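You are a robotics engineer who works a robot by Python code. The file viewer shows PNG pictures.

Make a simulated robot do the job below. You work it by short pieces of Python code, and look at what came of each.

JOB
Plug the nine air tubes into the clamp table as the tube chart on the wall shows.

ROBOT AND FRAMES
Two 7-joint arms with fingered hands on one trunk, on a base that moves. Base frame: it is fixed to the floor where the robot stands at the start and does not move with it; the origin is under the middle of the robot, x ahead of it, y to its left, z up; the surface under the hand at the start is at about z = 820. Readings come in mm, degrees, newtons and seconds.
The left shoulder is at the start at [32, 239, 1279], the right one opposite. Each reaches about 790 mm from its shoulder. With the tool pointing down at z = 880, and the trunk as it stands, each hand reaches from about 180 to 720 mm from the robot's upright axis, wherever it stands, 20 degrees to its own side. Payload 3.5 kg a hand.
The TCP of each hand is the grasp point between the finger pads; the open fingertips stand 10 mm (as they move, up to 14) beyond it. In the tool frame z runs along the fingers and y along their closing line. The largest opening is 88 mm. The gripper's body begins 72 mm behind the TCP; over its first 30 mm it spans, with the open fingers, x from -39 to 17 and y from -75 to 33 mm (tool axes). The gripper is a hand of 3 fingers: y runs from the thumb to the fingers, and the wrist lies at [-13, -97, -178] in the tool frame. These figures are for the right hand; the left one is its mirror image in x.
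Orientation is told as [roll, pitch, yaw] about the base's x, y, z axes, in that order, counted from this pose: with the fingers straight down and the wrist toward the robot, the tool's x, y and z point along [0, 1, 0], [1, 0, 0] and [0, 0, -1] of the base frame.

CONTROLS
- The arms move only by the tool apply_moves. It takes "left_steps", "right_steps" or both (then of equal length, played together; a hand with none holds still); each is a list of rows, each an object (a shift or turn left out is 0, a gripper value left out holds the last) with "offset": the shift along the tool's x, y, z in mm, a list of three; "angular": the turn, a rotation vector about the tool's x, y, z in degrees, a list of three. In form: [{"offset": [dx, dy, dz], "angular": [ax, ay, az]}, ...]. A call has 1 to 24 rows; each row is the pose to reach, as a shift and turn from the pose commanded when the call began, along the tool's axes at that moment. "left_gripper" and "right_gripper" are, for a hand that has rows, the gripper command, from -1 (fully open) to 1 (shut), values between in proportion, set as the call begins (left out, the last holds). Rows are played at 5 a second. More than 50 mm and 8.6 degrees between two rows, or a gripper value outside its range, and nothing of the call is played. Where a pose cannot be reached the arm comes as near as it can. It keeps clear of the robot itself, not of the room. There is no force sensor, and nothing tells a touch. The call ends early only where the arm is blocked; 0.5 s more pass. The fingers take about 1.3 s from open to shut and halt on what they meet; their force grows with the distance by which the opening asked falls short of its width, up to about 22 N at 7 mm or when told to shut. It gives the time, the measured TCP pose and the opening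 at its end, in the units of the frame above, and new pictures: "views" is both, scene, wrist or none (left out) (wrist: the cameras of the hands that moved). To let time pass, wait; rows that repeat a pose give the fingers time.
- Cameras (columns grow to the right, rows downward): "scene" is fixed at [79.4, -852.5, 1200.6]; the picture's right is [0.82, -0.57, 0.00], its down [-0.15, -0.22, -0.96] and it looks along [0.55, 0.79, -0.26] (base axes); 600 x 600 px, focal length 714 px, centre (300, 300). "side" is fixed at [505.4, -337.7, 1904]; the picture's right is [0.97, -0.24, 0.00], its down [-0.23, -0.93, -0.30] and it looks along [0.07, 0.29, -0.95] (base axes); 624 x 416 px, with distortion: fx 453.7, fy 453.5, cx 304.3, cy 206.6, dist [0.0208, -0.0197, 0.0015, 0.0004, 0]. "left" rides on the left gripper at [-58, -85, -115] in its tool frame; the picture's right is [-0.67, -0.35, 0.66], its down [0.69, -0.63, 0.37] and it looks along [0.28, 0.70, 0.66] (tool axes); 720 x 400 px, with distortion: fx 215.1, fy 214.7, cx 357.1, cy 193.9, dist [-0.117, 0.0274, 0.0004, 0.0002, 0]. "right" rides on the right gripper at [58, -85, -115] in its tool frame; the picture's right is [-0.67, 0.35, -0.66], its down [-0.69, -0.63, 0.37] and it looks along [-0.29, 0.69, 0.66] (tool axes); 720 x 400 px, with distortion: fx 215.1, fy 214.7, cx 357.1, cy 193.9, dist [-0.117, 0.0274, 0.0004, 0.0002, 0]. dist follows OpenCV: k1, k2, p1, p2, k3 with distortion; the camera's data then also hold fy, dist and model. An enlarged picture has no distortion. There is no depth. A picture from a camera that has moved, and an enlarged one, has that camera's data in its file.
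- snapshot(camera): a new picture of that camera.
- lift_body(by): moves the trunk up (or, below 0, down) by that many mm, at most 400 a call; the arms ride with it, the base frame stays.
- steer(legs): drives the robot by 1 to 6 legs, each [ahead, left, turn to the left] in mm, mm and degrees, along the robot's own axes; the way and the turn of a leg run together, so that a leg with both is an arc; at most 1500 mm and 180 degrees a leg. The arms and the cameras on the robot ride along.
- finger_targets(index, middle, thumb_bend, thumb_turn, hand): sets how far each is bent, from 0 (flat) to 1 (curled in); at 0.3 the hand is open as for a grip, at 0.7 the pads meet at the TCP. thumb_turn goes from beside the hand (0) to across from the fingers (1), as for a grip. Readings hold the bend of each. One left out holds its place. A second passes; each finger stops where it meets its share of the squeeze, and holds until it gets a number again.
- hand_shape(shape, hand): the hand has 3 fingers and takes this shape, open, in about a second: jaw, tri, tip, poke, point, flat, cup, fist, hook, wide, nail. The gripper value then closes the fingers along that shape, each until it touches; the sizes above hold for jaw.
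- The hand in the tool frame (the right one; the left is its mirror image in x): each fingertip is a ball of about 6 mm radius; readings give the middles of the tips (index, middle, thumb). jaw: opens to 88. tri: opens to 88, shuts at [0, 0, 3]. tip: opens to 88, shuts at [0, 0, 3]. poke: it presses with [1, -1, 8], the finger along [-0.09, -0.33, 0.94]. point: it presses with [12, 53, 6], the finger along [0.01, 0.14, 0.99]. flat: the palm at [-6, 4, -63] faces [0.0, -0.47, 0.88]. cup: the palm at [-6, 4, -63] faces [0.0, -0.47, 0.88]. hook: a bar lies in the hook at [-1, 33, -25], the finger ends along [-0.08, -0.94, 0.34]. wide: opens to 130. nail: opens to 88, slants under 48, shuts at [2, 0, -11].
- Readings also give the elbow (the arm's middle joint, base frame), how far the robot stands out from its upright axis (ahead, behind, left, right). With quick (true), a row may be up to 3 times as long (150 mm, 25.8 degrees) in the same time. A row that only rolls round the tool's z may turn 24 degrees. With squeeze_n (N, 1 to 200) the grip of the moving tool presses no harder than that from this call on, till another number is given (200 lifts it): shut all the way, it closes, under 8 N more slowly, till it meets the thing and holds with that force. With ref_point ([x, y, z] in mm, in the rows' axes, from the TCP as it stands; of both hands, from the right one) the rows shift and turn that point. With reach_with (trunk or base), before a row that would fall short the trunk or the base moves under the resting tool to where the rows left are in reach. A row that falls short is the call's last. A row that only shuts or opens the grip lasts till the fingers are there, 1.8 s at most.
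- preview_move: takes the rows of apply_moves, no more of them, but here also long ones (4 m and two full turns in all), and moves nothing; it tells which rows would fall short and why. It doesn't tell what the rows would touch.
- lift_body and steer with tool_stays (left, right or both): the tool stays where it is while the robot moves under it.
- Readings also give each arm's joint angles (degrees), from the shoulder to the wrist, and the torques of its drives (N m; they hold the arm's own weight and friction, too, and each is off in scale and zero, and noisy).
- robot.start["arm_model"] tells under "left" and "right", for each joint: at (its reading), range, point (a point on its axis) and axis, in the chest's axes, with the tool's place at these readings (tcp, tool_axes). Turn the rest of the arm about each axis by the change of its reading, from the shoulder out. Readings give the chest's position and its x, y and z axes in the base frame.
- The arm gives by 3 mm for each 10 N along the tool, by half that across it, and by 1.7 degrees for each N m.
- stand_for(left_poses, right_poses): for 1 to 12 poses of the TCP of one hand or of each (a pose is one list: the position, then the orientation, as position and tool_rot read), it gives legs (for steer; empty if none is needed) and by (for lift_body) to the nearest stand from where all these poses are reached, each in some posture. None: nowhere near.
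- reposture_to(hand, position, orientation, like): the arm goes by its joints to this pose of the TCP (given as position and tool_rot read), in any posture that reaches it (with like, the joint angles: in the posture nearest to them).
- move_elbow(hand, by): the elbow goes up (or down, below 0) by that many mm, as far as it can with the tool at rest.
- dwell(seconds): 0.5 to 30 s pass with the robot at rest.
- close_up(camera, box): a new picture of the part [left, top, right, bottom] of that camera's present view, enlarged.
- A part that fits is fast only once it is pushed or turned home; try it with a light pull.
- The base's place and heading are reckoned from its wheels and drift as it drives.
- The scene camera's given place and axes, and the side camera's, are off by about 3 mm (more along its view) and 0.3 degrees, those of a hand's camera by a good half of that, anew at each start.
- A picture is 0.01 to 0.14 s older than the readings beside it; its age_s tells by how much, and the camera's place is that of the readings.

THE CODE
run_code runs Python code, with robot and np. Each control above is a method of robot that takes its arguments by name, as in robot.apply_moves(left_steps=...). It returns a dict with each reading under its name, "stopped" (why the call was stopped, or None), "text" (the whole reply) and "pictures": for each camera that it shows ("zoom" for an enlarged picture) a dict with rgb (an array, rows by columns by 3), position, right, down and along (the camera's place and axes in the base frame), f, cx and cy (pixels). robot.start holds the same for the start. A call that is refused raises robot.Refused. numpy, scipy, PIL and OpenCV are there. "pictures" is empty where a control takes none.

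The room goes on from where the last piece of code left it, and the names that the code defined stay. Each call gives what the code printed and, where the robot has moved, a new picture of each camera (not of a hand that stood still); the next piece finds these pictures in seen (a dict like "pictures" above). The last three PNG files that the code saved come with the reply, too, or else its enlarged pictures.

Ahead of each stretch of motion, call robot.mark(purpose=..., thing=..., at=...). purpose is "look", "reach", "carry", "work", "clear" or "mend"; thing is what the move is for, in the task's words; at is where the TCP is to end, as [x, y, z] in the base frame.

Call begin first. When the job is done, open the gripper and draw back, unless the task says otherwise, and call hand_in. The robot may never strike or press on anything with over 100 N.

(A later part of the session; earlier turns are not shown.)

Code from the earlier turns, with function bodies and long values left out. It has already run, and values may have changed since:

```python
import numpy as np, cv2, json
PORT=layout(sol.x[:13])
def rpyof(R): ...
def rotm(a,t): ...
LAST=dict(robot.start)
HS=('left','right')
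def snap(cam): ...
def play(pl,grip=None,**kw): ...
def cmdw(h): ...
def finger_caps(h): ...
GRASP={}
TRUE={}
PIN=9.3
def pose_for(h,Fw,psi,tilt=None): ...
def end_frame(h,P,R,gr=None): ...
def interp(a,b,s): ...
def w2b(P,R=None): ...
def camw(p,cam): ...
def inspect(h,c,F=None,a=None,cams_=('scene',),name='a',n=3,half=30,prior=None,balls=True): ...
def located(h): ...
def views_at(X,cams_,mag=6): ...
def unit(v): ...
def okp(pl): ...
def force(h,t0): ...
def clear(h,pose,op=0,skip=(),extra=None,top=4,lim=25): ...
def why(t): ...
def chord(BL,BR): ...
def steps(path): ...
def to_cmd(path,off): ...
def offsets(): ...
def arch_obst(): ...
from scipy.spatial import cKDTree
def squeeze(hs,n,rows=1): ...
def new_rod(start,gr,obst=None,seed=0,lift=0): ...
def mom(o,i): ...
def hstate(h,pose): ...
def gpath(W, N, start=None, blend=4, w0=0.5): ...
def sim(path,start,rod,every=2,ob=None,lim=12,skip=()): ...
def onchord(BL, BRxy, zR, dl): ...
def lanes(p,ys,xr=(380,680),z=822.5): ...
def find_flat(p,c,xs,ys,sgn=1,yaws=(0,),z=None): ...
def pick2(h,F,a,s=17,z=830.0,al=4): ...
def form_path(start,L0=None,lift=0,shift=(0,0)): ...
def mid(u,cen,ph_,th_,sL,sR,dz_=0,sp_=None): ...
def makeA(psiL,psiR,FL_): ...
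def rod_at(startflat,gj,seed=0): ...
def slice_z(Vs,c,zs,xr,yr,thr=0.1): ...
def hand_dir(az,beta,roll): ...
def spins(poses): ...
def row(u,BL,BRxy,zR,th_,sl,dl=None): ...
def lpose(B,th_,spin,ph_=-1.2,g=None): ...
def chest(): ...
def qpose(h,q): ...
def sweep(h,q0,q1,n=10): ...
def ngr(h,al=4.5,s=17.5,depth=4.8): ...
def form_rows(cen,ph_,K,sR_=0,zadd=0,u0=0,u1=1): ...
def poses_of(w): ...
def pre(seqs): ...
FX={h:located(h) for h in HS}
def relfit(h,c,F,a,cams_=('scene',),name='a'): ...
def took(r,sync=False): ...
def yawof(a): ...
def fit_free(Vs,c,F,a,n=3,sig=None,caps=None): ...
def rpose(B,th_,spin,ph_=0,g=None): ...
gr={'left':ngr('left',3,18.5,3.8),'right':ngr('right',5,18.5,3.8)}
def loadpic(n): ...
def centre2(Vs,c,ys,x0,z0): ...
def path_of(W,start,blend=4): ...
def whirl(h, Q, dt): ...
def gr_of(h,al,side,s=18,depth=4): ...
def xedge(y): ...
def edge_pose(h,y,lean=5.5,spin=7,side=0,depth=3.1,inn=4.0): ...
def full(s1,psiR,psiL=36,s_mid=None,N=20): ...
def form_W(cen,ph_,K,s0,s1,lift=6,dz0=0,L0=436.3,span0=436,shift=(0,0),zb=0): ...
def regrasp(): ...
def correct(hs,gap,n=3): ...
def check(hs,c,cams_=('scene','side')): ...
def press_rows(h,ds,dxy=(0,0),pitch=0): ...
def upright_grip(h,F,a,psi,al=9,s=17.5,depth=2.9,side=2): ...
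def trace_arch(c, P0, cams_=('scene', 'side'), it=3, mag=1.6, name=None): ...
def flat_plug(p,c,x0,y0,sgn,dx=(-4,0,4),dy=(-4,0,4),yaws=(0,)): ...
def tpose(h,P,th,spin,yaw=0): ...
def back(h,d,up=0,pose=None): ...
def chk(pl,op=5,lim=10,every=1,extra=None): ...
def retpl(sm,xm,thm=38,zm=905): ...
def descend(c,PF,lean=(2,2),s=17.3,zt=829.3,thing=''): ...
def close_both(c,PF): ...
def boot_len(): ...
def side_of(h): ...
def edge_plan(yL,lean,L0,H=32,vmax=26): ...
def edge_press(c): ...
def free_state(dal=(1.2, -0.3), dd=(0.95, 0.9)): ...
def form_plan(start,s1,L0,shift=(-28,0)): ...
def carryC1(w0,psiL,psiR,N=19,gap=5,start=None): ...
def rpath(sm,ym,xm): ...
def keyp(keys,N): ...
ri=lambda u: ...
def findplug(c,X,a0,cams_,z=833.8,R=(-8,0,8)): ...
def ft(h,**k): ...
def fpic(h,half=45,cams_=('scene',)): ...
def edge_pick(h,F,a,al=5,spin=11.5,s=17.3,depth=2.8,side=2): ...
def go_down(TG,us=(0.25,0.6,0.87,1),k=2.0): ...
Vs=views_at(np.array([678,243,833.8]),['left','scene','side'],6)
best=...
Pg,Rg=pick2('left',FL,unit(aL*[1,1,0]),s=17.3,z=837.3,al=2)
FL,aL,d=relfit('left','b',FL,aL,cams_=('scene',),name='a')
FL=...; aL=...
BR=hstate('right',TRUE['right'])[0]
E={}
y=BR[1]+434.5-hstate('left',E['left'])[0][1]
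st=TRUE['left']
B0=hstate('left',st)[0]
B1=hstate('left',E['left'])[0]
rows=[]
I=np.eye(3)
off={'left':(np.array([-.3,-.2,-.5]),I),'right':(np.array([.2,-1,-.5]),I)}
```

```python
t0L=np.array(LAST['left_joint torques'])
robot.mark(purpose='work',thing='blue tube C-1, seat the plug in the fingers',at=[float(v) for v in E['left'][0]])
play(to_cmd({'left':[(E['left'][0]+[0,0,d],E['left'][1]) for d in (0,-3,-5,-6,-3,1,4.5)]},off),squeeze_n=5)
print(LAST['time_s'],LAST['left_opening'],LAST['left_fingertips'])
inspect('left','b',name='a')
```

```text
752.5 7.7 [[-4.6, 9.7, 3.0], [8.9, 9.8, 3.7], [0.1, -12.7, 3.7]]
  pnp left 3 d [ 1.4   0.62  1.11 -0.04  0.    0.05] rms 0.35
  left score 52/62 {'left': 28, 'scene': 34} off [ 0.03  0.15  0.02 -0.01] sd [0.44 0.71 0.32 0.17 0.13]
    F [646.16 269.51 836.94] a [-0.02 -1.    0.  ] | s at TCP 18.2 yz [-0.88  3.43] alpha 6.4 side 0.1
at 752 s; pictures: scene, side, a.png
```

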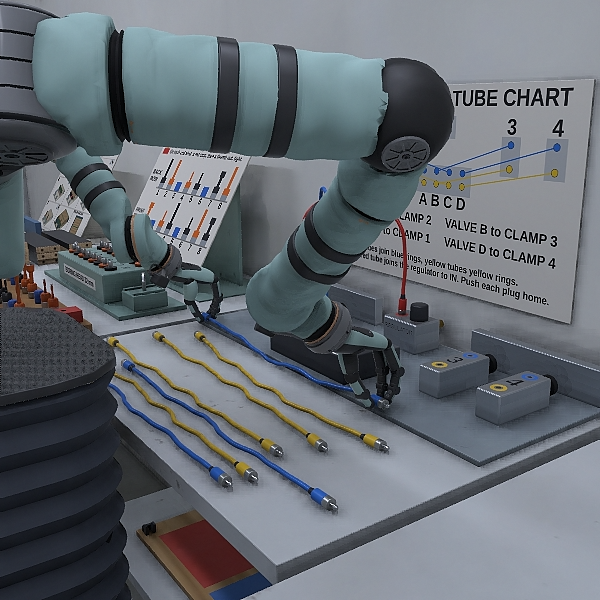

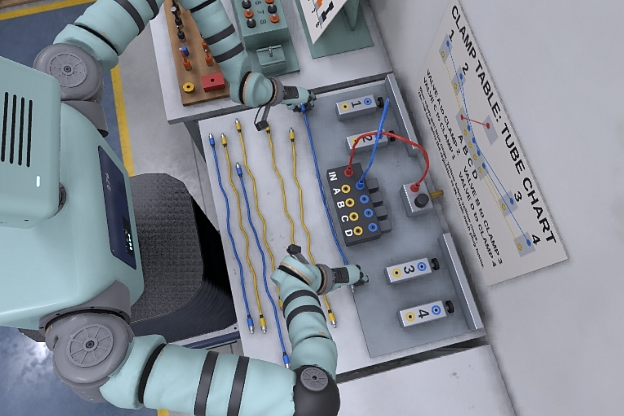

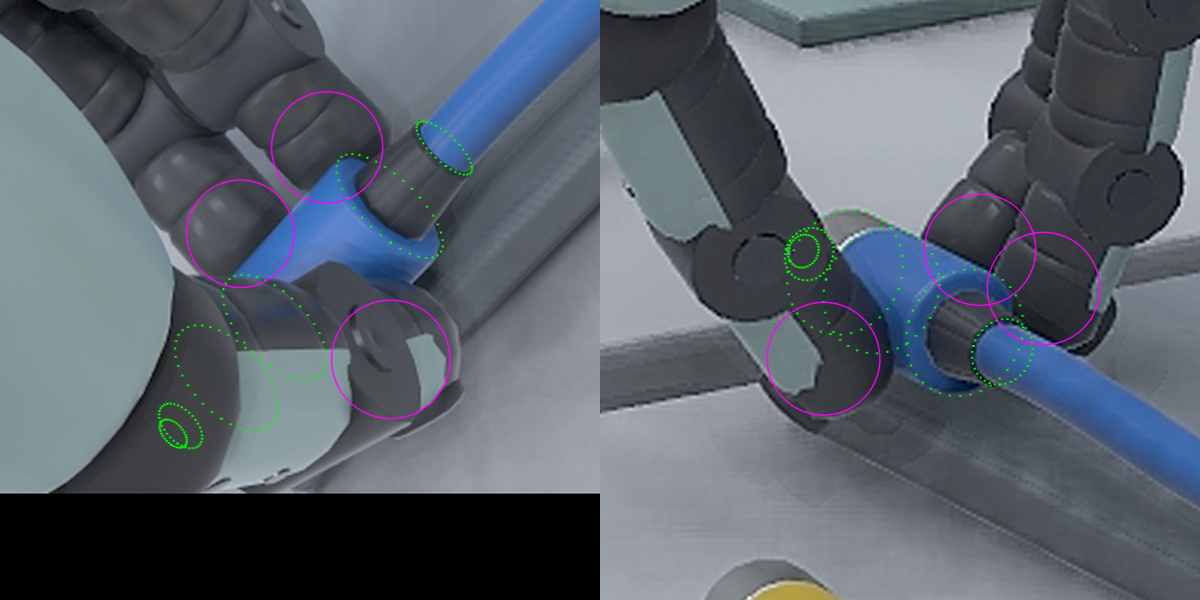

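```python
start,w_=regrasp();L0=boot_len();print(L0,spins(start))
p1,w0=form_plan(start,s1=-12,L0=L0+1.5,shift=(-30,10))
p1={h:p1[h][1:] for h in HS};off=offsets();print({h:off[h][0].round(1) for h in HS},steps({h:[start[h]]+p1[h] for h in HS}))
pl1=to_cmd(p1,off);print(okp(pl1));chk(pl1,op=0,lim=6)
print(np.round(w0,1))
rod=new_rod(start,gr);o=sim(p1,start,rod,every=3)
```

```text
434.9856893153968 ([np.float64(11.39719325356277), np.float64(11.547988419796662)], np.float64(-0.006243197385450485), np.float64(434.9853907407132))
{'left': array([ 0.4, -0.7, -0.6]), 'right': array([ 0.1, -1.9,  0. ])} {'left': (np.float64(8.5), np.float64(7.8)), 'right': (np.float64(11.3), np.float64(8.6))}
(True, 'every row is in reach')
  left [(0, (4.6, 'middle', 'plate'))]
  right [(0, (5.5, 'middle', 'plate'))]
[   1.   615.6  213.3  870.2  615.5 -157.2  870.2   47.    47.   -12.2  -12. ]
2 L al-10.1 tw -0.1 sd +0.8 | R al-10.0 tw -0.2 sd -0.9 zmid 865 gap 75 [(11.9, 'middle', 'plate')] [(11.7, 'middle', 'plate')]
5 L al-12.9 tw -0.1 sd -0.4 | R al-12.9 tw -0.1 sd +0.5 zmid 892 gap 84 [] []
8 L al -2.0 tw -0.0 sd -0.3 | R al -1.9 tw -0.0 sd +0.2 zmid 933 gap 83 [] []
13 L al -1.0 tw +0.0 sd -0.3 | R al -1.0 tw +0.0 sd +0.2 zmid 969 gap 79 [] []
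at 752 s; pictures: scene, side
```

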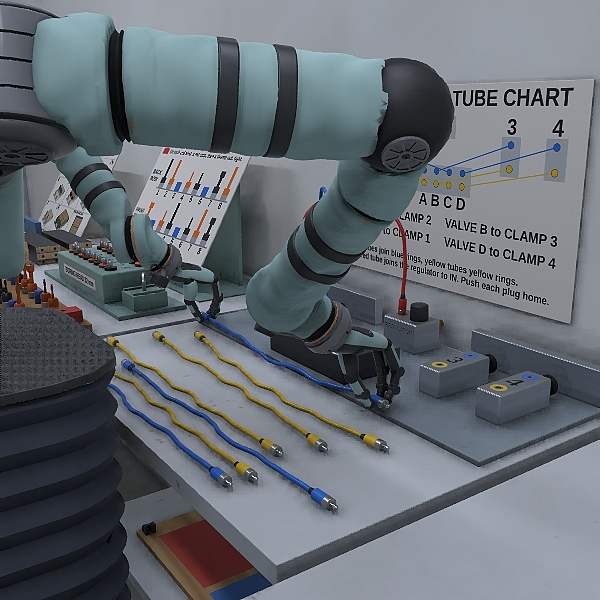

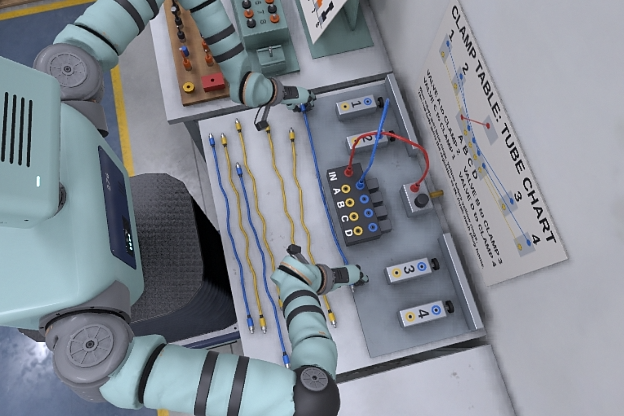

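```python
p1,w0=form_plan(start,s1=-11,L0=L0+1.0,shift=(-30,10));p1={h:p1[h][1:] for h in HS};pl1=to_cmd(p1,off)
robot.mark(purpose='carry',thing='blue tube C-1',at=[float(v) for v in p1['right'][-1][0]])
play(pl1,squeeze_n=4)
print(LAST['time_s'],[LAST[h+'_opening'] for h in HS])
for h,nm in zip(HS,'ab'): inspect(h,'b',name=nm)
```

```text
755.0 [9.0, 7.6]
  pnp left 11 d [-0.8   0.65 -0.65 -0.05 -0.05 -0.22] rms 0.29
  left score 59/65 {'left': 28, 'scene': 37} off [ 0.01 -0.   -0.02 -0.01] sd [0.17 0.19 0.2  0.1  0.12]
    F [615.93 237.78 846.49] a [ 0.02 -0.74  0.67] | s at TCP 18.6 yz [-0.88  3.84] alpha 1.8 side 2.0
  pnp right 14 d [ 0.02 -0.6  -0.36 -0.23 -0.05  0.07] rms 0.31
  right score 44/46 {'right': 29, 'scene': 17} off [-0.01  0.02  0.02 -0.01] sd [0.26 0.34 0.39 0.42 0.7 ]
    F [ 616.15 -181.58  846.32] a [-0.01  0.74  0.67] | s at TCP 17.2 yz [-0.89  4.13] alpha 0.5 side 0.2
at 755 s; pictures: scene, right, left, side, a.png, b.png
```

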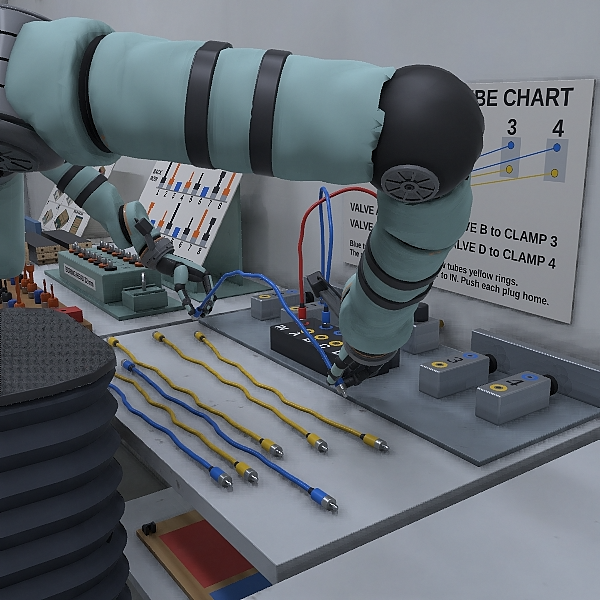

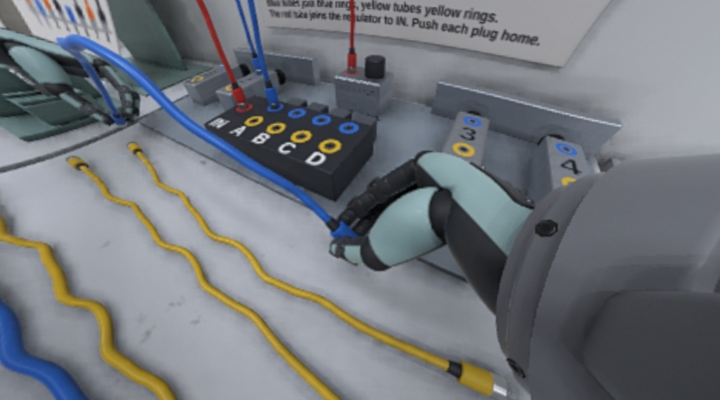

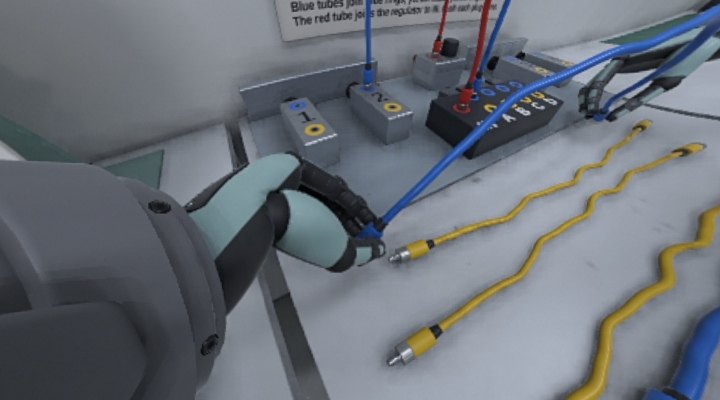

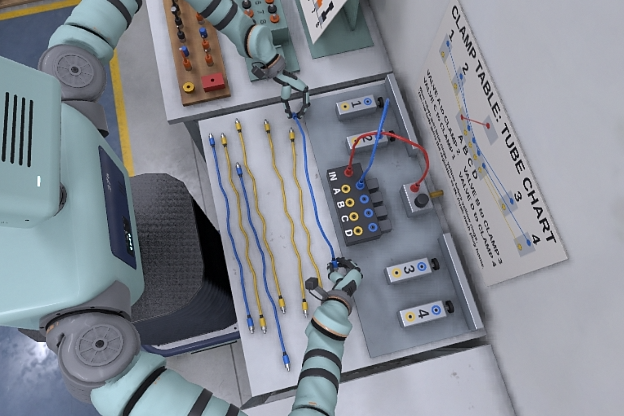

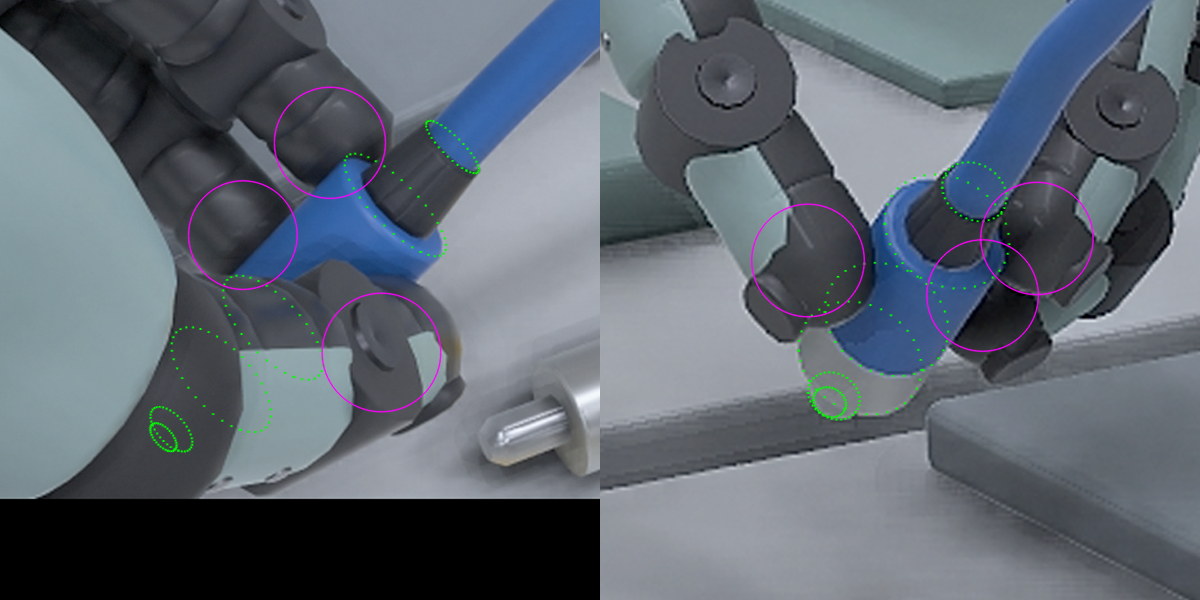

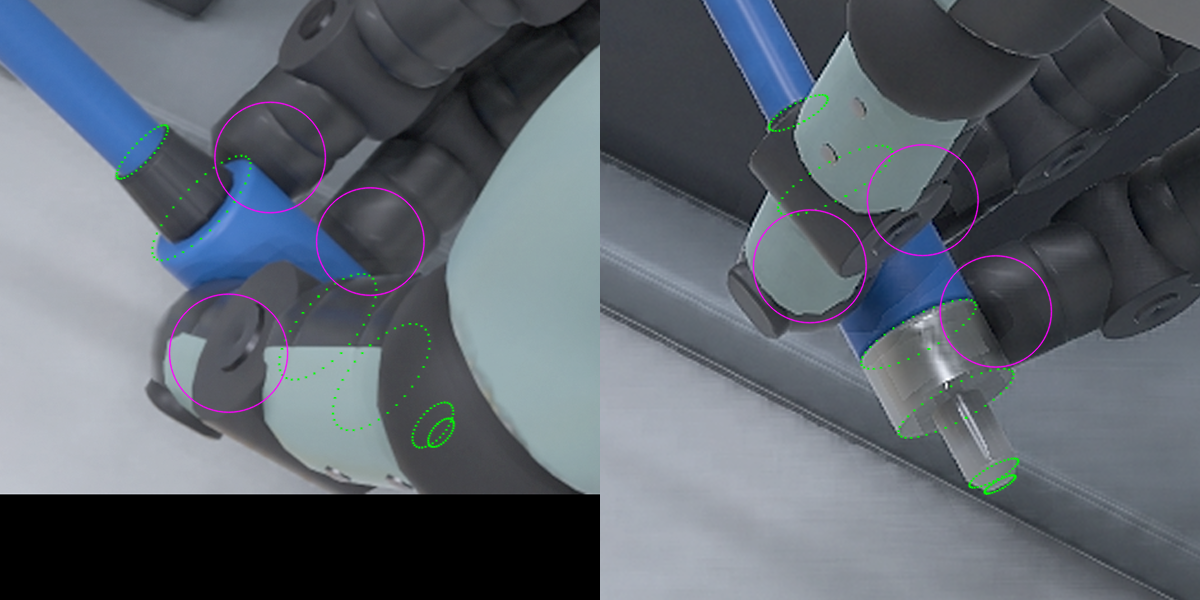

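```python
import copy
def rstep(rod,fa,fb,dt):
    q=rod.q.copy();rod.step(fa,fb,dt);A=rod.fk(fa)[2][0];rod.mL=A@(rod.K[:3]*((rod.q-rod.q0)[0]+rod.tau*(rod.q-q)[0]/dt))
def turn_gr(h,g,da):
    sx=1 if h=='right' else -1;R=rotm([0,1,0],np.radians(sx*da));Ft,at=g;c=Ft+at*((-sx*4.5-Ft[0])/at[0]);return c+R@(Ft-c),R@at
def al_of(g): return float(np.degrees(np.arcsin(-g[1][2])))
def dep_of(g): Ft,at=g;return float((Ft-at*Ft[0]/at[0])[2])
KA=0.3;ETA=0.3
def csim(path,start,rod,g0,F=4,hold=3,sub=6,every=2,lim=10,verbose=True,skip=()):
    rod=copy.deepcopy(rod);g=dict(g0);seq=[start]+[{h:path[h][i] for h in HS} for i in range(len(path['left']))];seq+=[seq[-1]]*hold;T=cKDTree(arch_obst());out=[]
    for i in range(1,len(seq)):
        for k in range(1,sub+1):
            p={h:interp(seq[i-1][h],seq[i][h],k/sub) for h in HS};rstep(rod,*[end_frame(h,*p[h],g[h]) for h in HS],0.2/sub)
            l=p['left'][1].T@rod.mL/0.41;r=p['right'][1].T@rod.mR/0.41;al={'left':-l[1],'right':r[1]}
            for h in HS: g[h]=turn_gr(h,g[h],KA*(al[h]+ETA*al_of(g[h])*F/6)*0.2/sub)
        P=rod.P;gap=T.query(np.vstack([P,0.5*(P[1:]+P[:-1])]))[0].min()-6;out.append(dict(g=dict(g),P=P.copy(),al=al,rod=None))
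        if verbose and (i%every==0 or i==len(seq)-1):
            print('%2d L al%+5.1f tw%+5.1f sd%+5.1f a=%4.1f | R al%+5.1f tw%+5.1f sd%+5.1f a=%4.1f | mid %s gap %.0f'%(i,al['left'],l[0],l[2],al_of(g['left']),al['right'],r[0],r[2],al_of(g['right']),P[12].round(),gap),*[clear(h,p[h],top=1,lim=lim,skip=skip) for h in HS])
    return g,rod,out
g_start=dict(gr);rod0=new_rod(start,g_start)
g1,rod1,o=csim(p1,start,rod0,g_start,every=3);print([(al_of(g1[h]),dep_of(g1[h])) for h in HS])
```

```text
3 L al -8.4 tw -0.1 sd +0.7 a= 5.2 | R al -8.5 tw -0.1 sd -0.8 a= 3.5 | mid [637.  19. 860.] gap 77 [] []
 6 L al -9.0 tw -0.1 sd -0.2 a= 3.5 | R al -9.0 tw -0.0 sd +0.2 a= 1.8 | mid [619.  21. 895.] gap 84 [] []
 9 L al -0.4 tw -0.1 sd +0.0 a= 3.1 | R al -0.4 tw -0.0 sd -0.2 a= 1.3 | mid [617.  24. 936.] gap 84 [] []
12 L al +0.3 tw -0.0 sd +0.2 a= 3.3 | R al +0.3 tw -0.0 sd -0.3 a= 1.4 | mid [618.  28. 971.] gap 82 [] []
14 L al +0.2 tw -0.0 sd +0.2 a= 3.5 | R al +0.3 tw -0.0 sd -0.3 a= 1.5 | mid [618.  28. 971.] gap 82 [] []
[(3.451206030168141, 3.6569334473068533), (1.5144345091583697, 3.9425814996481074)]
at 755 s; pictures: none, as the robot has not moved
```

```python
KA=0.5
g1,rod1,o=csim(p1,start,rod0,g_start,verbose=False);print([(round(al_of(g1[h]),1),round(dep_of(g1[h]),1)) for h in HS])
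st2,w0=regrasp();gnow=dict(gr)
for k in range(10): rstep(rod1,*[end_frame(h,*st2[h],gnow[h]) for h in HS],0.1)
rod1.obst=arch_obst()[::2]
KEY={'left':'1b','right':'Cb'};PSI={'left':37,'right':68}
def wstate(st):
    sp,ph_,span=spins(st);B={h:hstate(h,st[h]) for h in HS};return [0,*B['left'][0],*B['right'][0],*[np.degrees(np.arcsin(B[h][1][2])) for h in HS],*sp]
def set_final(aL,aR):
    for h,a in zip(HS,(aL,aR)): gr[h]=turn_gr(h,gnow[h],a-al_of(gnow[h]))
def carry1(BL,thL,aL=9,aR=9,N=20,psiR=68,sp1=305,sp2=262,th1=58,th2=72):
    set_final(aL,aR);w=wstate(st2);BR=PORT['Cb']+[0,0,PIN+5+34];BL=np.array(BL,float);ph_=chord(BL,BR)[1];sE=psiR+ph_;s0=w[10];S=lambda u:s0+u*(sE-s0)
    W=[w,mid(0.27,[630,35,925],-1,th1,S(0.17),S(0.17),0,sp1),mid(0.58,[672,42,948],ph_*0.5,th2,S(0.58),S(0.58),0,sp2),[0.84,*(BL+[-16,2,12]),*(BR+[-14,-2,18]),thL-3,86,S(0.92),S(0.92)],[1,*BL,*BR,thL,90,sE,sE]]
    return gpath(W,N,start=st2)
p2=carry1([735,155,935],78);print(steps({h:[st2[h]]+p2[h] for h in HS}))
g2,rod2,o=csim(p2,st2,rod1,gnow,hold=8)
print(okp(to_cmd(p2,offsets())))
```

```text
[(2.2, 3.8), (0.1, 4.1)]
{'left': (np.float64(14.5), np.float64(6.5)), 'right': (np.float64(15.8), np.float64(7.0))}
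 2 L al +3.8 tw -0.0 sd +0.7 a= 2.4 | R al +3.9 tw +0.1 sd -0.9 a= 1.0 | mid [ 622.   29. 1006.] gap 79 [] []
 4 L al +4.6 tw +0.1 sd +0.7 a= 3.4 | R al +4.7 tw +0.3 sd -0.9 a= 2.0 | mid [ 626.   33. 1045.] gap 82 [] []
 6 L al +4.5 tw +0.3 sd +0.4 a= 4.4 | R al +4.6 tw +0.5 sd -0.5 a= 3.0 | mid [ 633.   36. 1069.] gap 84 [] []
 8 L al +3.4 tw +0.7 sd -0.0 a= 5.4 | R al +3.7 tw +0.9 sd +0.0 a= 3.9 | mid [ 646.   40. 1087.] gap 79 [] []
10 L al +2.4 tw +1.0 sd -0.4 a= 6.2 | R al +2.6 tw +1.2 sd +0.4 a= 4.7 | mid [ 665.   43. 1099.] gap 67 [] []
12 L al +2.1 tw +1.2 sd -1.0 a= 6.9 | R al +1.8 tw +1.3 sd +0.7 a= 5.4 | mid [ 685.   42. 1104.] gap 56 [] []
14 L al +1.4 tw +1.4 sd -1.2 a= 7.5 | R al +1.3 tw +1.5 sd +0.8 a= 5.9 | mid [ 706.   37. 1106.] gap 40 [] []
16 L al +0.5 tw +1.3 sd -0.8 a= 8.0 | R al +0.7 tw +1.4 sd +0.8 a= 6.3 | mid [ 723.   30. 1104.] gap 27 [] []
18 L al -0.2 tw +0.9 sd -0.0 a= 8.4 | R al +0.3 tw +1.0 sd +0.4 a= 6.7 | mid [ 734.   26. 1096.] gap 14 [] []
20 L al -0.4 tw +0.4 sd +0.2 a= 8.6 | R al +0.1 tw +0.6 sd +0.3 a= 7.0 | mid [ 738.   25. 1088.] gap 5 [] []
22 L al -0.3 tw +0.2 sd +0.0 a= 8.9 | R al +0.2 tw +0.4 sd +0.4 a= 7.3 | mid [ 736.   24. 1088.] gap 6 [] []
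24 L al -0.3 tw +0.1 sd +0.1 a= 9.2 | R al +0.2 tw +0.2 sd +0.4 a= 7.7 | mid [ 735.   24. 1088.] gap 6 [] []
26 L al -0.3 tw +0.0 sd +0.2 a= 9.6 | R al +0.2 tw +0.2 sd +0.3 a= 8.0 | mid [ 734.   24. 1088.] gap 7 [] []
28 L al -0.2 tw -0.0 sd +0.2 a= 9.9 | R al +0.3 tw +0.1 sd +0.2 a= 8.4 | mid [ 732.   24. 1088.] gap 9 [] []
(False, "right hand would fall short: row 19, 20 (row 19: the arm would meet the robot's body; short by 9.0 mm and 3.0 degrees; another posture of the arm reaches the last pose; with reach_with the robot looks for a place from which the rows are in reach)")
at 755 s; pictures: scene, side
```

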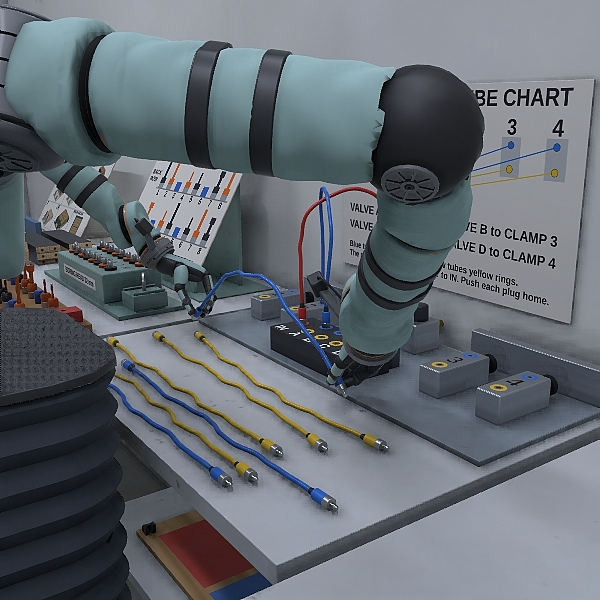

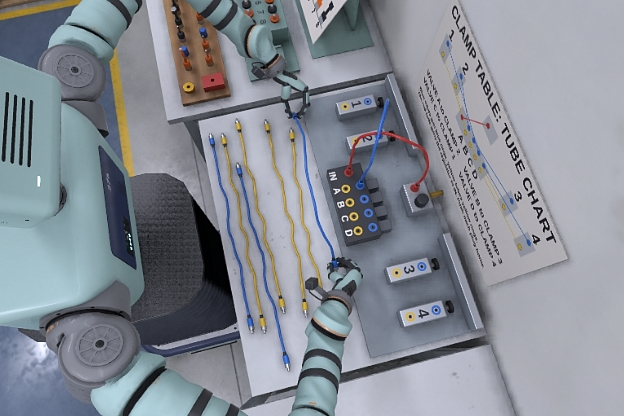

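```python
def carry1(BL,thL,aL=9,aR=9,N=20,psiR=68,sp1=305,sp2=262,th1=58,th2=72,tw=0):
    set_final(aL,aR);w=wstate(st2);BR=PORT['Cb']+[0,0,PIN+5+34];BL=np.array(BL,float);ph_=chord(BL,BR)[1];sE=psiR+ph_;s0=w[10];S=lambda u:s0+u*(sE-s0);cE=(BL+BR)/2
    W=[w,mid(0.27,[626,36,922],ph_*0.1,th1,S(0.17),S(0.17),0,sp1),mid(0.58,[655,44,940],ph_*0.5,th2,S(0.58)+tw*0.4,S(0.58),0,sp2),[0.84,*(BL+[-10,0,10]),*(BR+[-16,-2,16]),thL-3,86,S(0.92)+tw*0.85,S(0.92)],[1,*BL,*BR,thL,90,sE+tw,sE]]
    return gpath(W,N,start=st2)
off=offsets()
for psi in (50,56,62):
    p2=carry1([685,170,925],76,psiR=psi,aR=9,aL=9,sp1=295,sp2=255)
    ext={h:p2[h]+[p2[h][-1]]*0+[(p2[h][-1][0]-[0,0,22*(h=='right')],p2[h][-1][1])] for h in HS}
    print(psi,steps({h:[st2[h]]+p2[h] for h in HS}),why(okp(to_cmd(ext,off))[1]),clear('right',pose_for('right',PORT['Cb'],psi),top=3,lim=8) if False else '')
g2,rod2,o=csim(p2,st2,rod1,gnow,hold=8,every=3)
```

```text
50 {'left': (np.float64(14.5), np.float64(6.8)), 'right': (np.float64(16.5), np.float64(5.9))} ok 
56 {'left': (np.float64(14.5), np.float64(7.2)), 'right': (np.float64(16.5), np.float64(6.3))} ok 
62 {'left': (np.float64(14.5), np.float64(7.6)), 'right': (np.float64(16.5), np.float64(6.7))} r21 body 22.0 
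 3 L al +5.1 tw +0.0 sd +0.8 a= 3.0 | R al +5.2 tw +0.2 sd -1.0 a= 1.6 | mid [ 622.   31. 1030.] gap 82 [] []
 6 L al +5.2 tw +0.4 sd +0.4 a= 4.8 | R al +5.3 tw +0.6 sd -0.4 a= 3.4 | mid [ 627.   38. 1070.] gap 89 [] []
 9 L al +3.5 tw +1.0 sd -0.4 a= 6.4 | R al +3.8 tw +1.2 sd +0.5 a= 5.0 | mid [ 642.   44. 1091.] gap 76 [] []
12 L al +2.1 tw +1.4 sd -0.9 a= 7.7 | R al +1.7 tw +1.4 sd +0.5 a= 6.1 | mid [ 664.   45. 1098.] gap 57 [] []
15 L al +0.6 tw +1.4 sd -0.4 a= 8.5 | R al +0.2 tw +1.4 sd -0.7 a= 6.8 | mid [ 692.   42. 1094.] gap 42 [] []
18 L al -0.3 tw +0.7 sd +0.6 a= 9.1 | R al -0.3 tw +0.8 sd -1.4 a= 7.1 | mid [ 709.   40. 1085.] gap 22 [] []
21 L al -0.5 tw +0.2 sd +0.7 a= 9.5 | R al -0.3 tw +0.2 sd -1.3 a= 7.5 | mid [ 712.   38. 1078.] gap 15 [] []
24 L al -0.4 tw -0.0 sd +0.8 a= 9.9 | R al -0.3 tw -0.0 sd -1.3 a= 7.9 | mid [ 710.   37. 1078.] gap 17 [] []
27 L al -0.4 tw -0.1 sd +0.8 a=10.4 | R al -0.2 tw -0.1 sd -1.4 a= 8.3 | mid [ 708.   37. 1078.] gap 18 [] []
28 L al -0.4 tw -0.2 sd +0.8 a=10.6 | R al -0.2 tw -0.1 sd -1.4 a= 8.4 | mid [ 708.   37. 1078.] gap 19 [] []
at 755 s; pictures: scene, side
```

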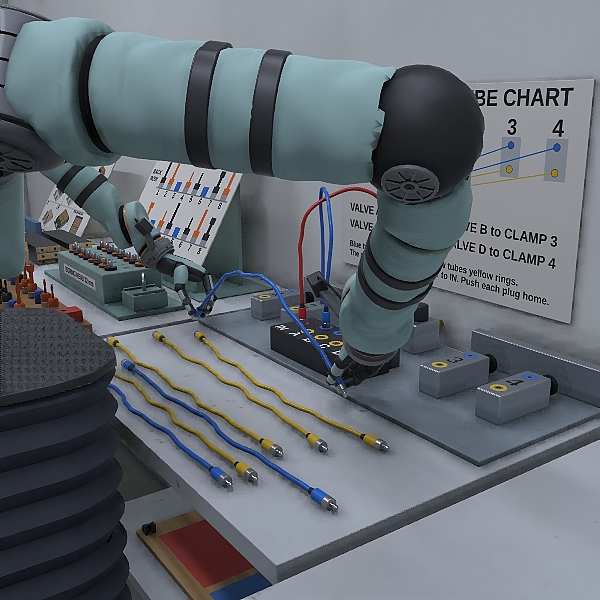

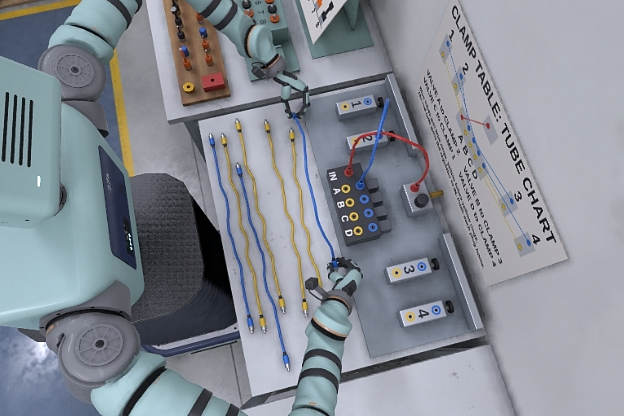

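```python
PSI['right']=54
p2=carry1([685,170,925],76,psiR=54,aR=7.5,aL=9.5,sp1=295,sp2=255,N=19);pl2=to_cmd(p2,off);print(steps({h:[st2[h]]+p2[h] for h in HS}),okp(pl2)[0])
robot.mark(purpose='carry',thing='blue tube C-1 to valve C blue',at=[float(v) for v in p2['right'][-1][0]])
play(pl2,squeeze_n=4)
print(LAST['time_s'],[LAST[h+'_opening'] for h in HS])
check(['right'],'b');inspect('left','b',name='b')
```

```text
{'left': (np.float64(15.3), np.float64(7.5)), 'right': (np.float64(17.4), np.float64(6.6))} True
759.3 [9.0, 7.5]
  pnp right 10 d [-0.66  1.29  0.18 -0.   -0.05 -0.01] rms 0.28
  right score 58/69 {'right': 29, 'scene': 18, 'side': 22} off [ 0.11 -0.05 -0.   -0.    0.01 -0.11] sd [0.22 0.15 0.18 0.11 0.19]
    F [724.8  -73.36 879.54] a [0.04 0.05 1.  ] | s at TCP 17.0 yz [-0.72  5.21] alpha 3.3 side -0.2
   >> right Cb tip [-0.3  -0.12  2.76] tilt [2.5 3.1] open 7.5
  pnp left 4 d [-0.24  1.01  0.03 -0.04 -0.01 -0.07] rms 0.35
  left score 47/51 {'left': 28, 'scene': 23} off [-0.01 -0.    0.01 -0.  ] sd [0.4  0.36 0.23 0.23 0.34]
    F [684.72 177.28 890.92] a [-0.03 -0.19  0.98] | s at TCP 18.6 yz [-1.07  4.2 ] alpha 14.3 side 3.6
at 759 s; pictures: scene, right, left, side, a.png, b.png
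```

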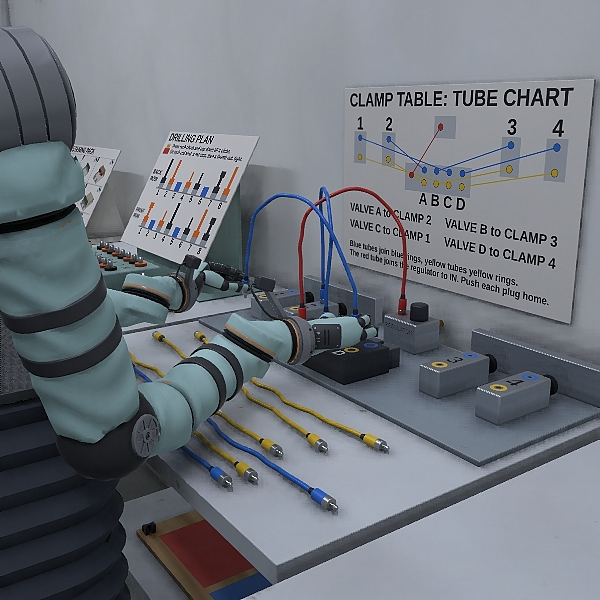

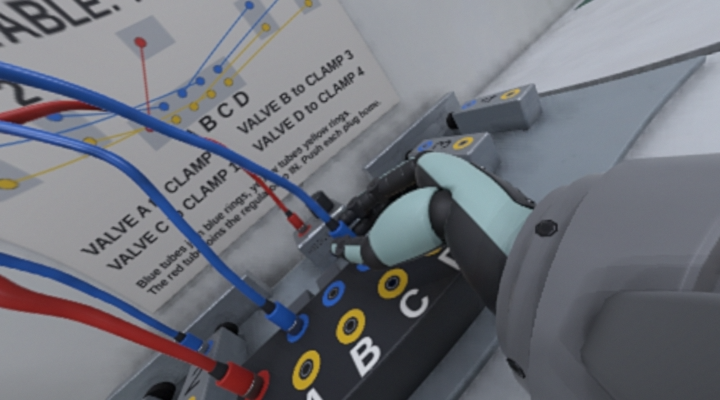

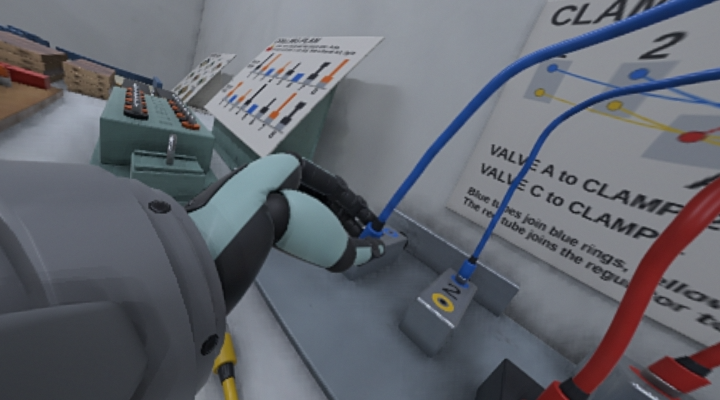

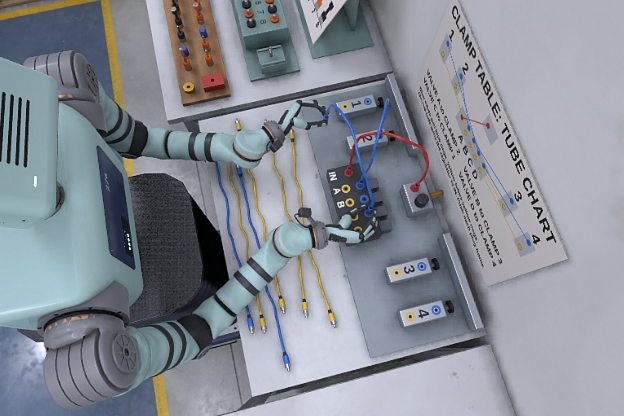

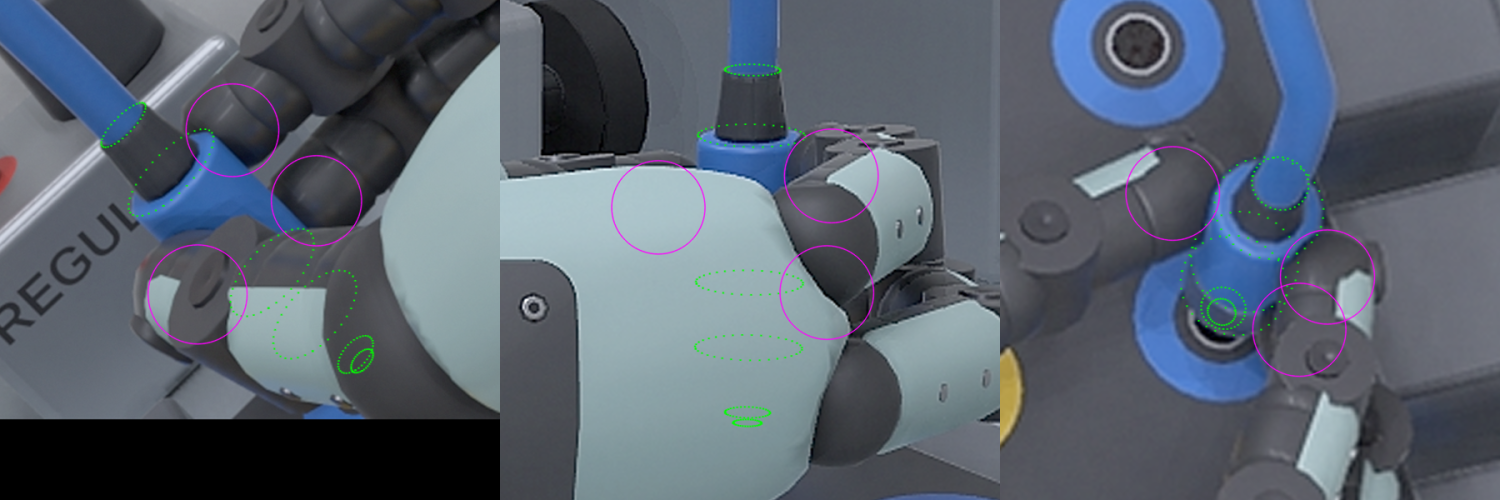

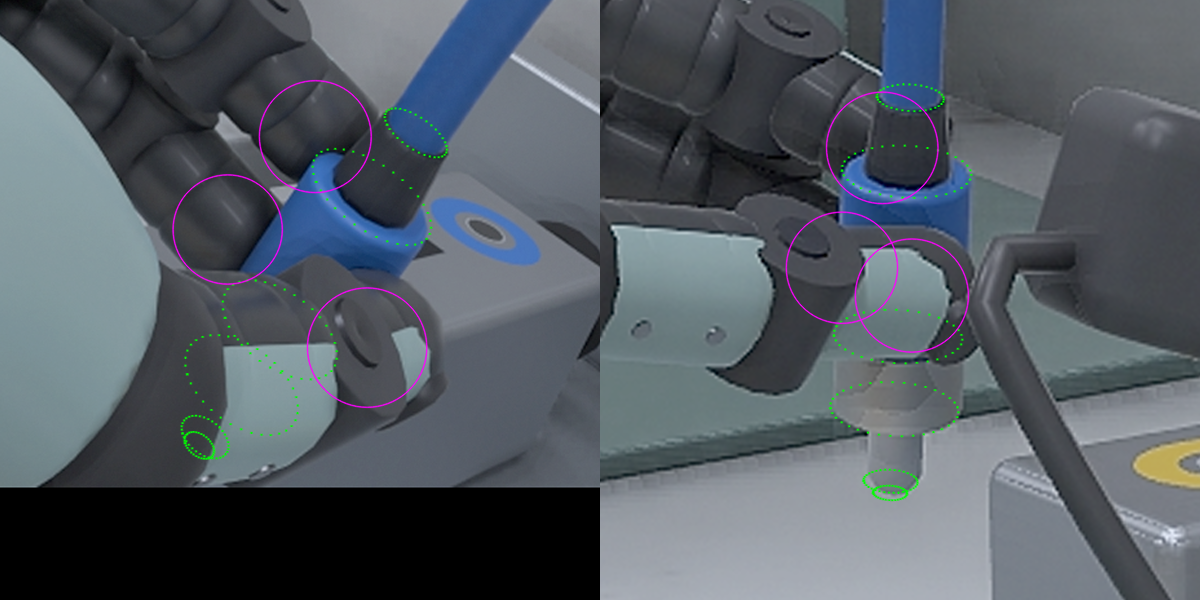

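```python
t0R=np.array(LAST['right_joint torques'])
robot.mark(purpose='work',thing='blue tube C-1, plug into valve C blue',at=[float(v) for v in cmdw('right')[0]-[0,0,12]])
play({'right':press_rows('right',[3.5,7,9.5],dxy=(0.3,0.2))},squeeze_n=4)
print(LAST['time_s'],force('right',t0R))
check(['right'],'b')
```

```text
760.2 [-1.8  0.7 -4. ]
  pnp right 10 d [-0.75  1.05 -0.88  0.05  0.03 -0.05] rms 0.19
  right score 62/75 {'right': 29, 'scene': 19, 'side': 27} off [ 0.09 -0.06  0.04  0.03 -0.04 -0.14] sd [0.21 0.15 0.17 0.1  0.17]
    F [725.05 -72.57 874.16] a [0.06 0.11 0.99] | s at TCP 15.5 yz [-0.33  5.23] alpha 0.5 side -2.0
   >> right Cb tip [-0.2   0.16 -2.58] tilt [3.5 6.2] open 7.6
at 760 s; pictures: scene, right, side, a.png
```

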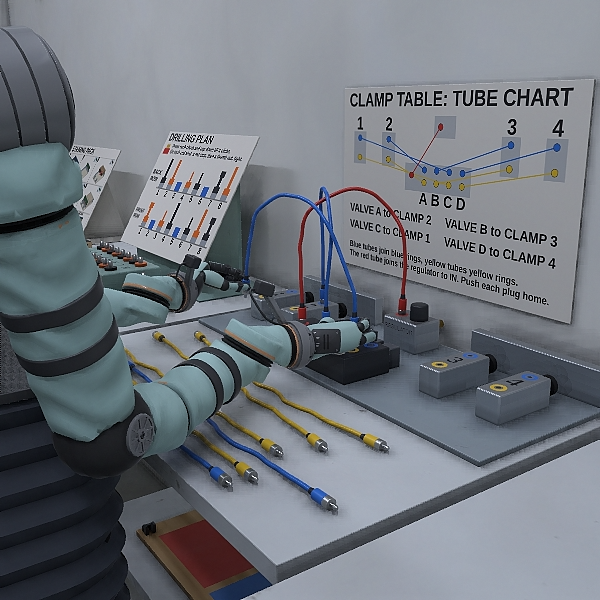

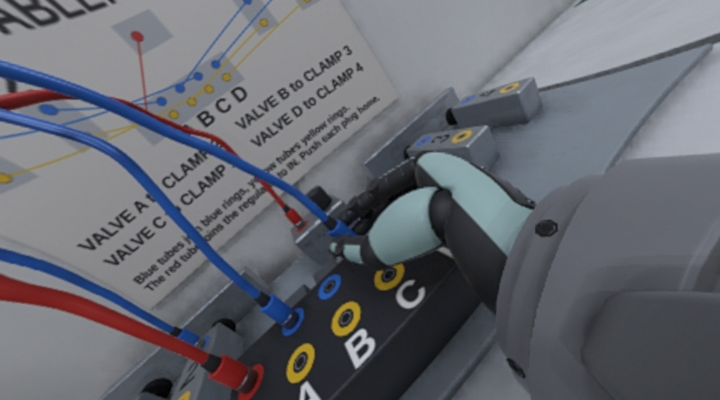

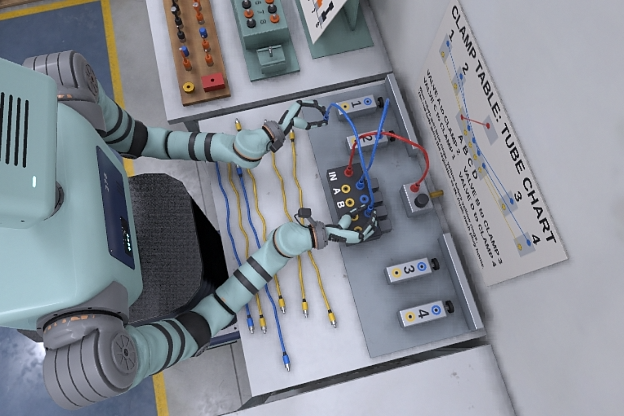

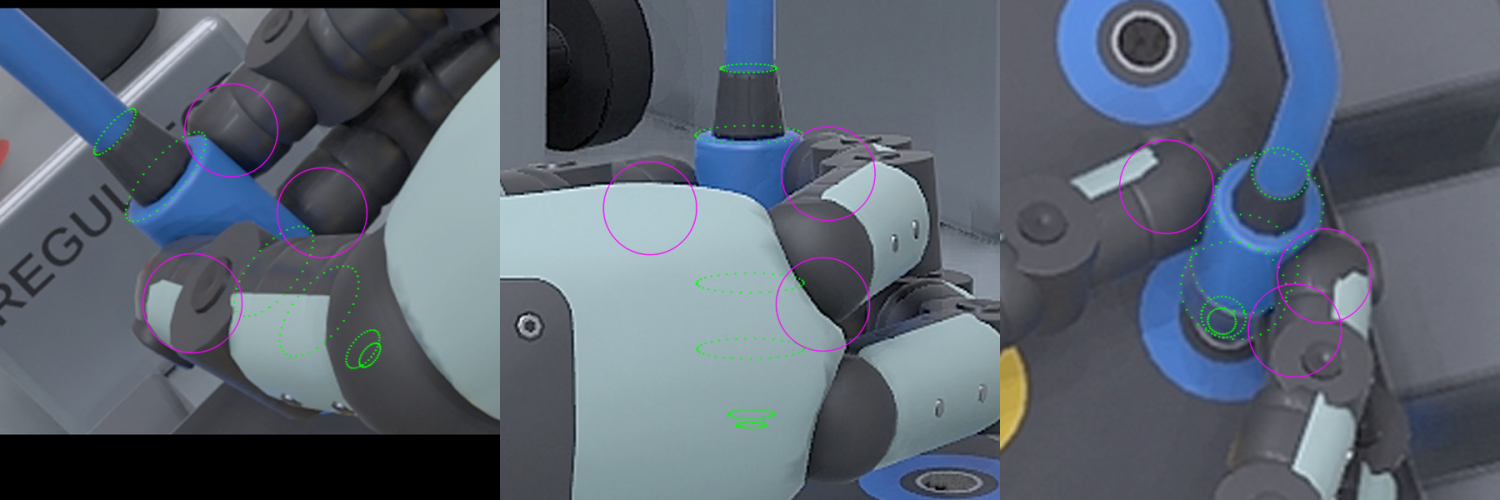

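```python
P,R=cmdw('right');ax=unit(np.cross([0,0,1.],R[:,2]));print(rpyof(R),ax)
rows=[w2b(P+np.array([-1.3,-2.6,0.8])*u,rotm(ax,np.radians(2.0*u))@R) for u in (0.5,1)]
play({'right':rows},squeeze_n=4)
play({'right':press_rows('right',[0,0.5,3,6,9,11],pitch=1.5)},squeeze_n=12)
print(LAST['time_s'],force('right',t0R))
check(['right'],'b')
```

```text
[ 83.09  -0.36 -53.97] [-0.59  0.81  0.  ]
763.0 [  3.2   2.4 -13.5]
  pnp right 9 d [ 0.17  1.4  -0.76  0.07  0.04  0.07] rms 0.22
  right score 61/72 {'right': 30, 'scene': 21, 'side': 21} off [ 0.11 -0.05  0.02  0.01 -0.02 -0.14] sd [0.21 0.15 0.17 0.1  0.21]
    F [724.63 -73.79 871.26] a [-0.   -0.02  1.  ] | s at TCP 11.1 yz [0.24 6.18] alpha 10.6 side 1.4
   >> right Cb tip [-0.03  0.1  -5.55] tilt [-0.2 -0.9] open 6.6
at 763 s; pictures: scene, right, side, a.png
```

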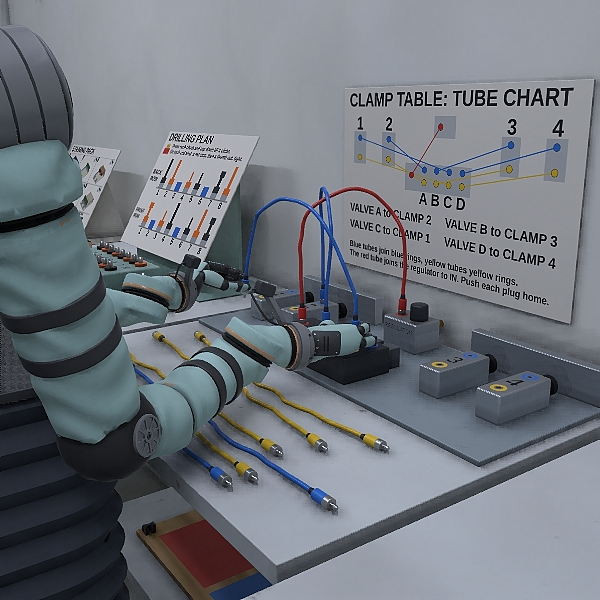

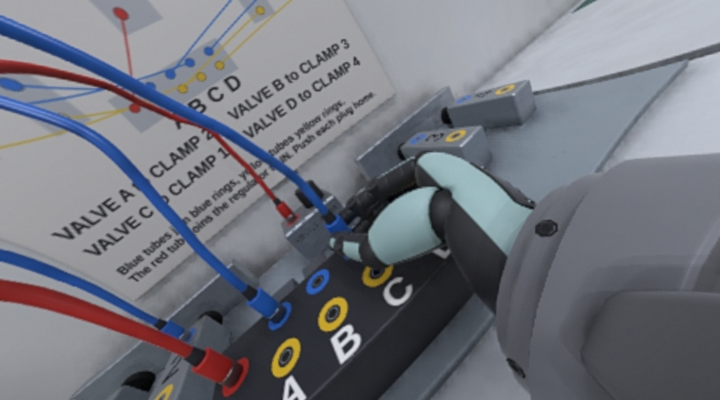

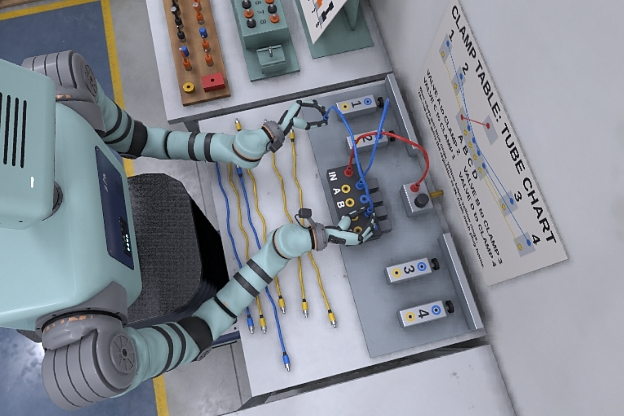

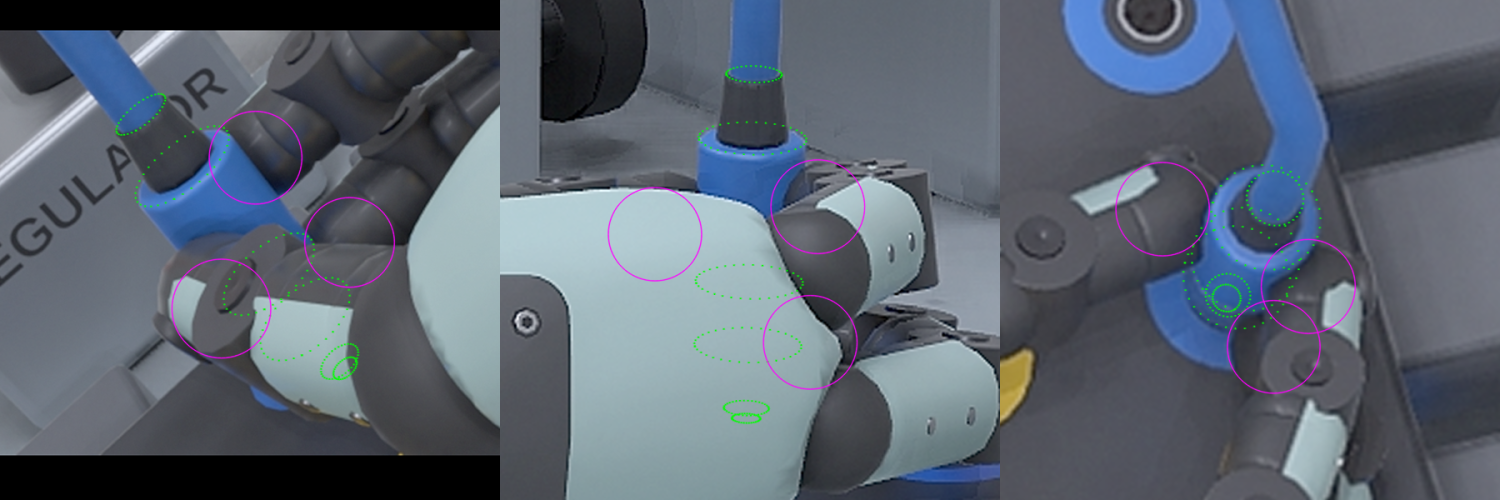

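```python
def reseat(h,c,F,a,psi,al=9,s=19,sq=16,down=None):
    robot.mark(purpose='work',thing='push the plug home',at=[float(v) for v in cmdw(h)[0]])
    P,R=cmdw(h);Pt,Rt=TRUE[h];ox=np.array([0.3,-1.0,-0.3]) if h=='right' else np.array([0,-0.7,-0.5])
    tg=upright_grip(h,F,a,psi,al=al,s=s,depth=2.9,side=0.5);tg=(tg[0]+ox,tg[1])
    un=(np.r_[P[:2],Pt[2]-0.5],R)
    play({h:[w2b(*interp((P,R),un,0.6)),w2b(*un)]})
    play({h:[w2b(*un),w2b(*interp(un,tg,0.4)),w2b(*interp(un,tg,0.85)),w2b(*tg)]},grip={h:0.6})
    F,a,d=relfit(h,c,F,a,cams_=('scene','side'),name='a');print('F-port',F-PORT[KEY[h]],a)
    return F,a,d
F=TRUE['right'][0]+TRUE['right'][1]@GRASP['right'][0]
F,a,d=reseat('right','b',F,np.array([0,0,1.]),54)
```

```text
right score 51/65 s17.5 in tool [-0.4  0.4  2.6] a [ 0.99  0.02 -0.14] tcp [722.31 -74.12 888.66]
F-port [-0.52  0.59  2.85] [0.02 0.01 1.  ]
at 765 s; pictures: scene, right, side, a.png
```

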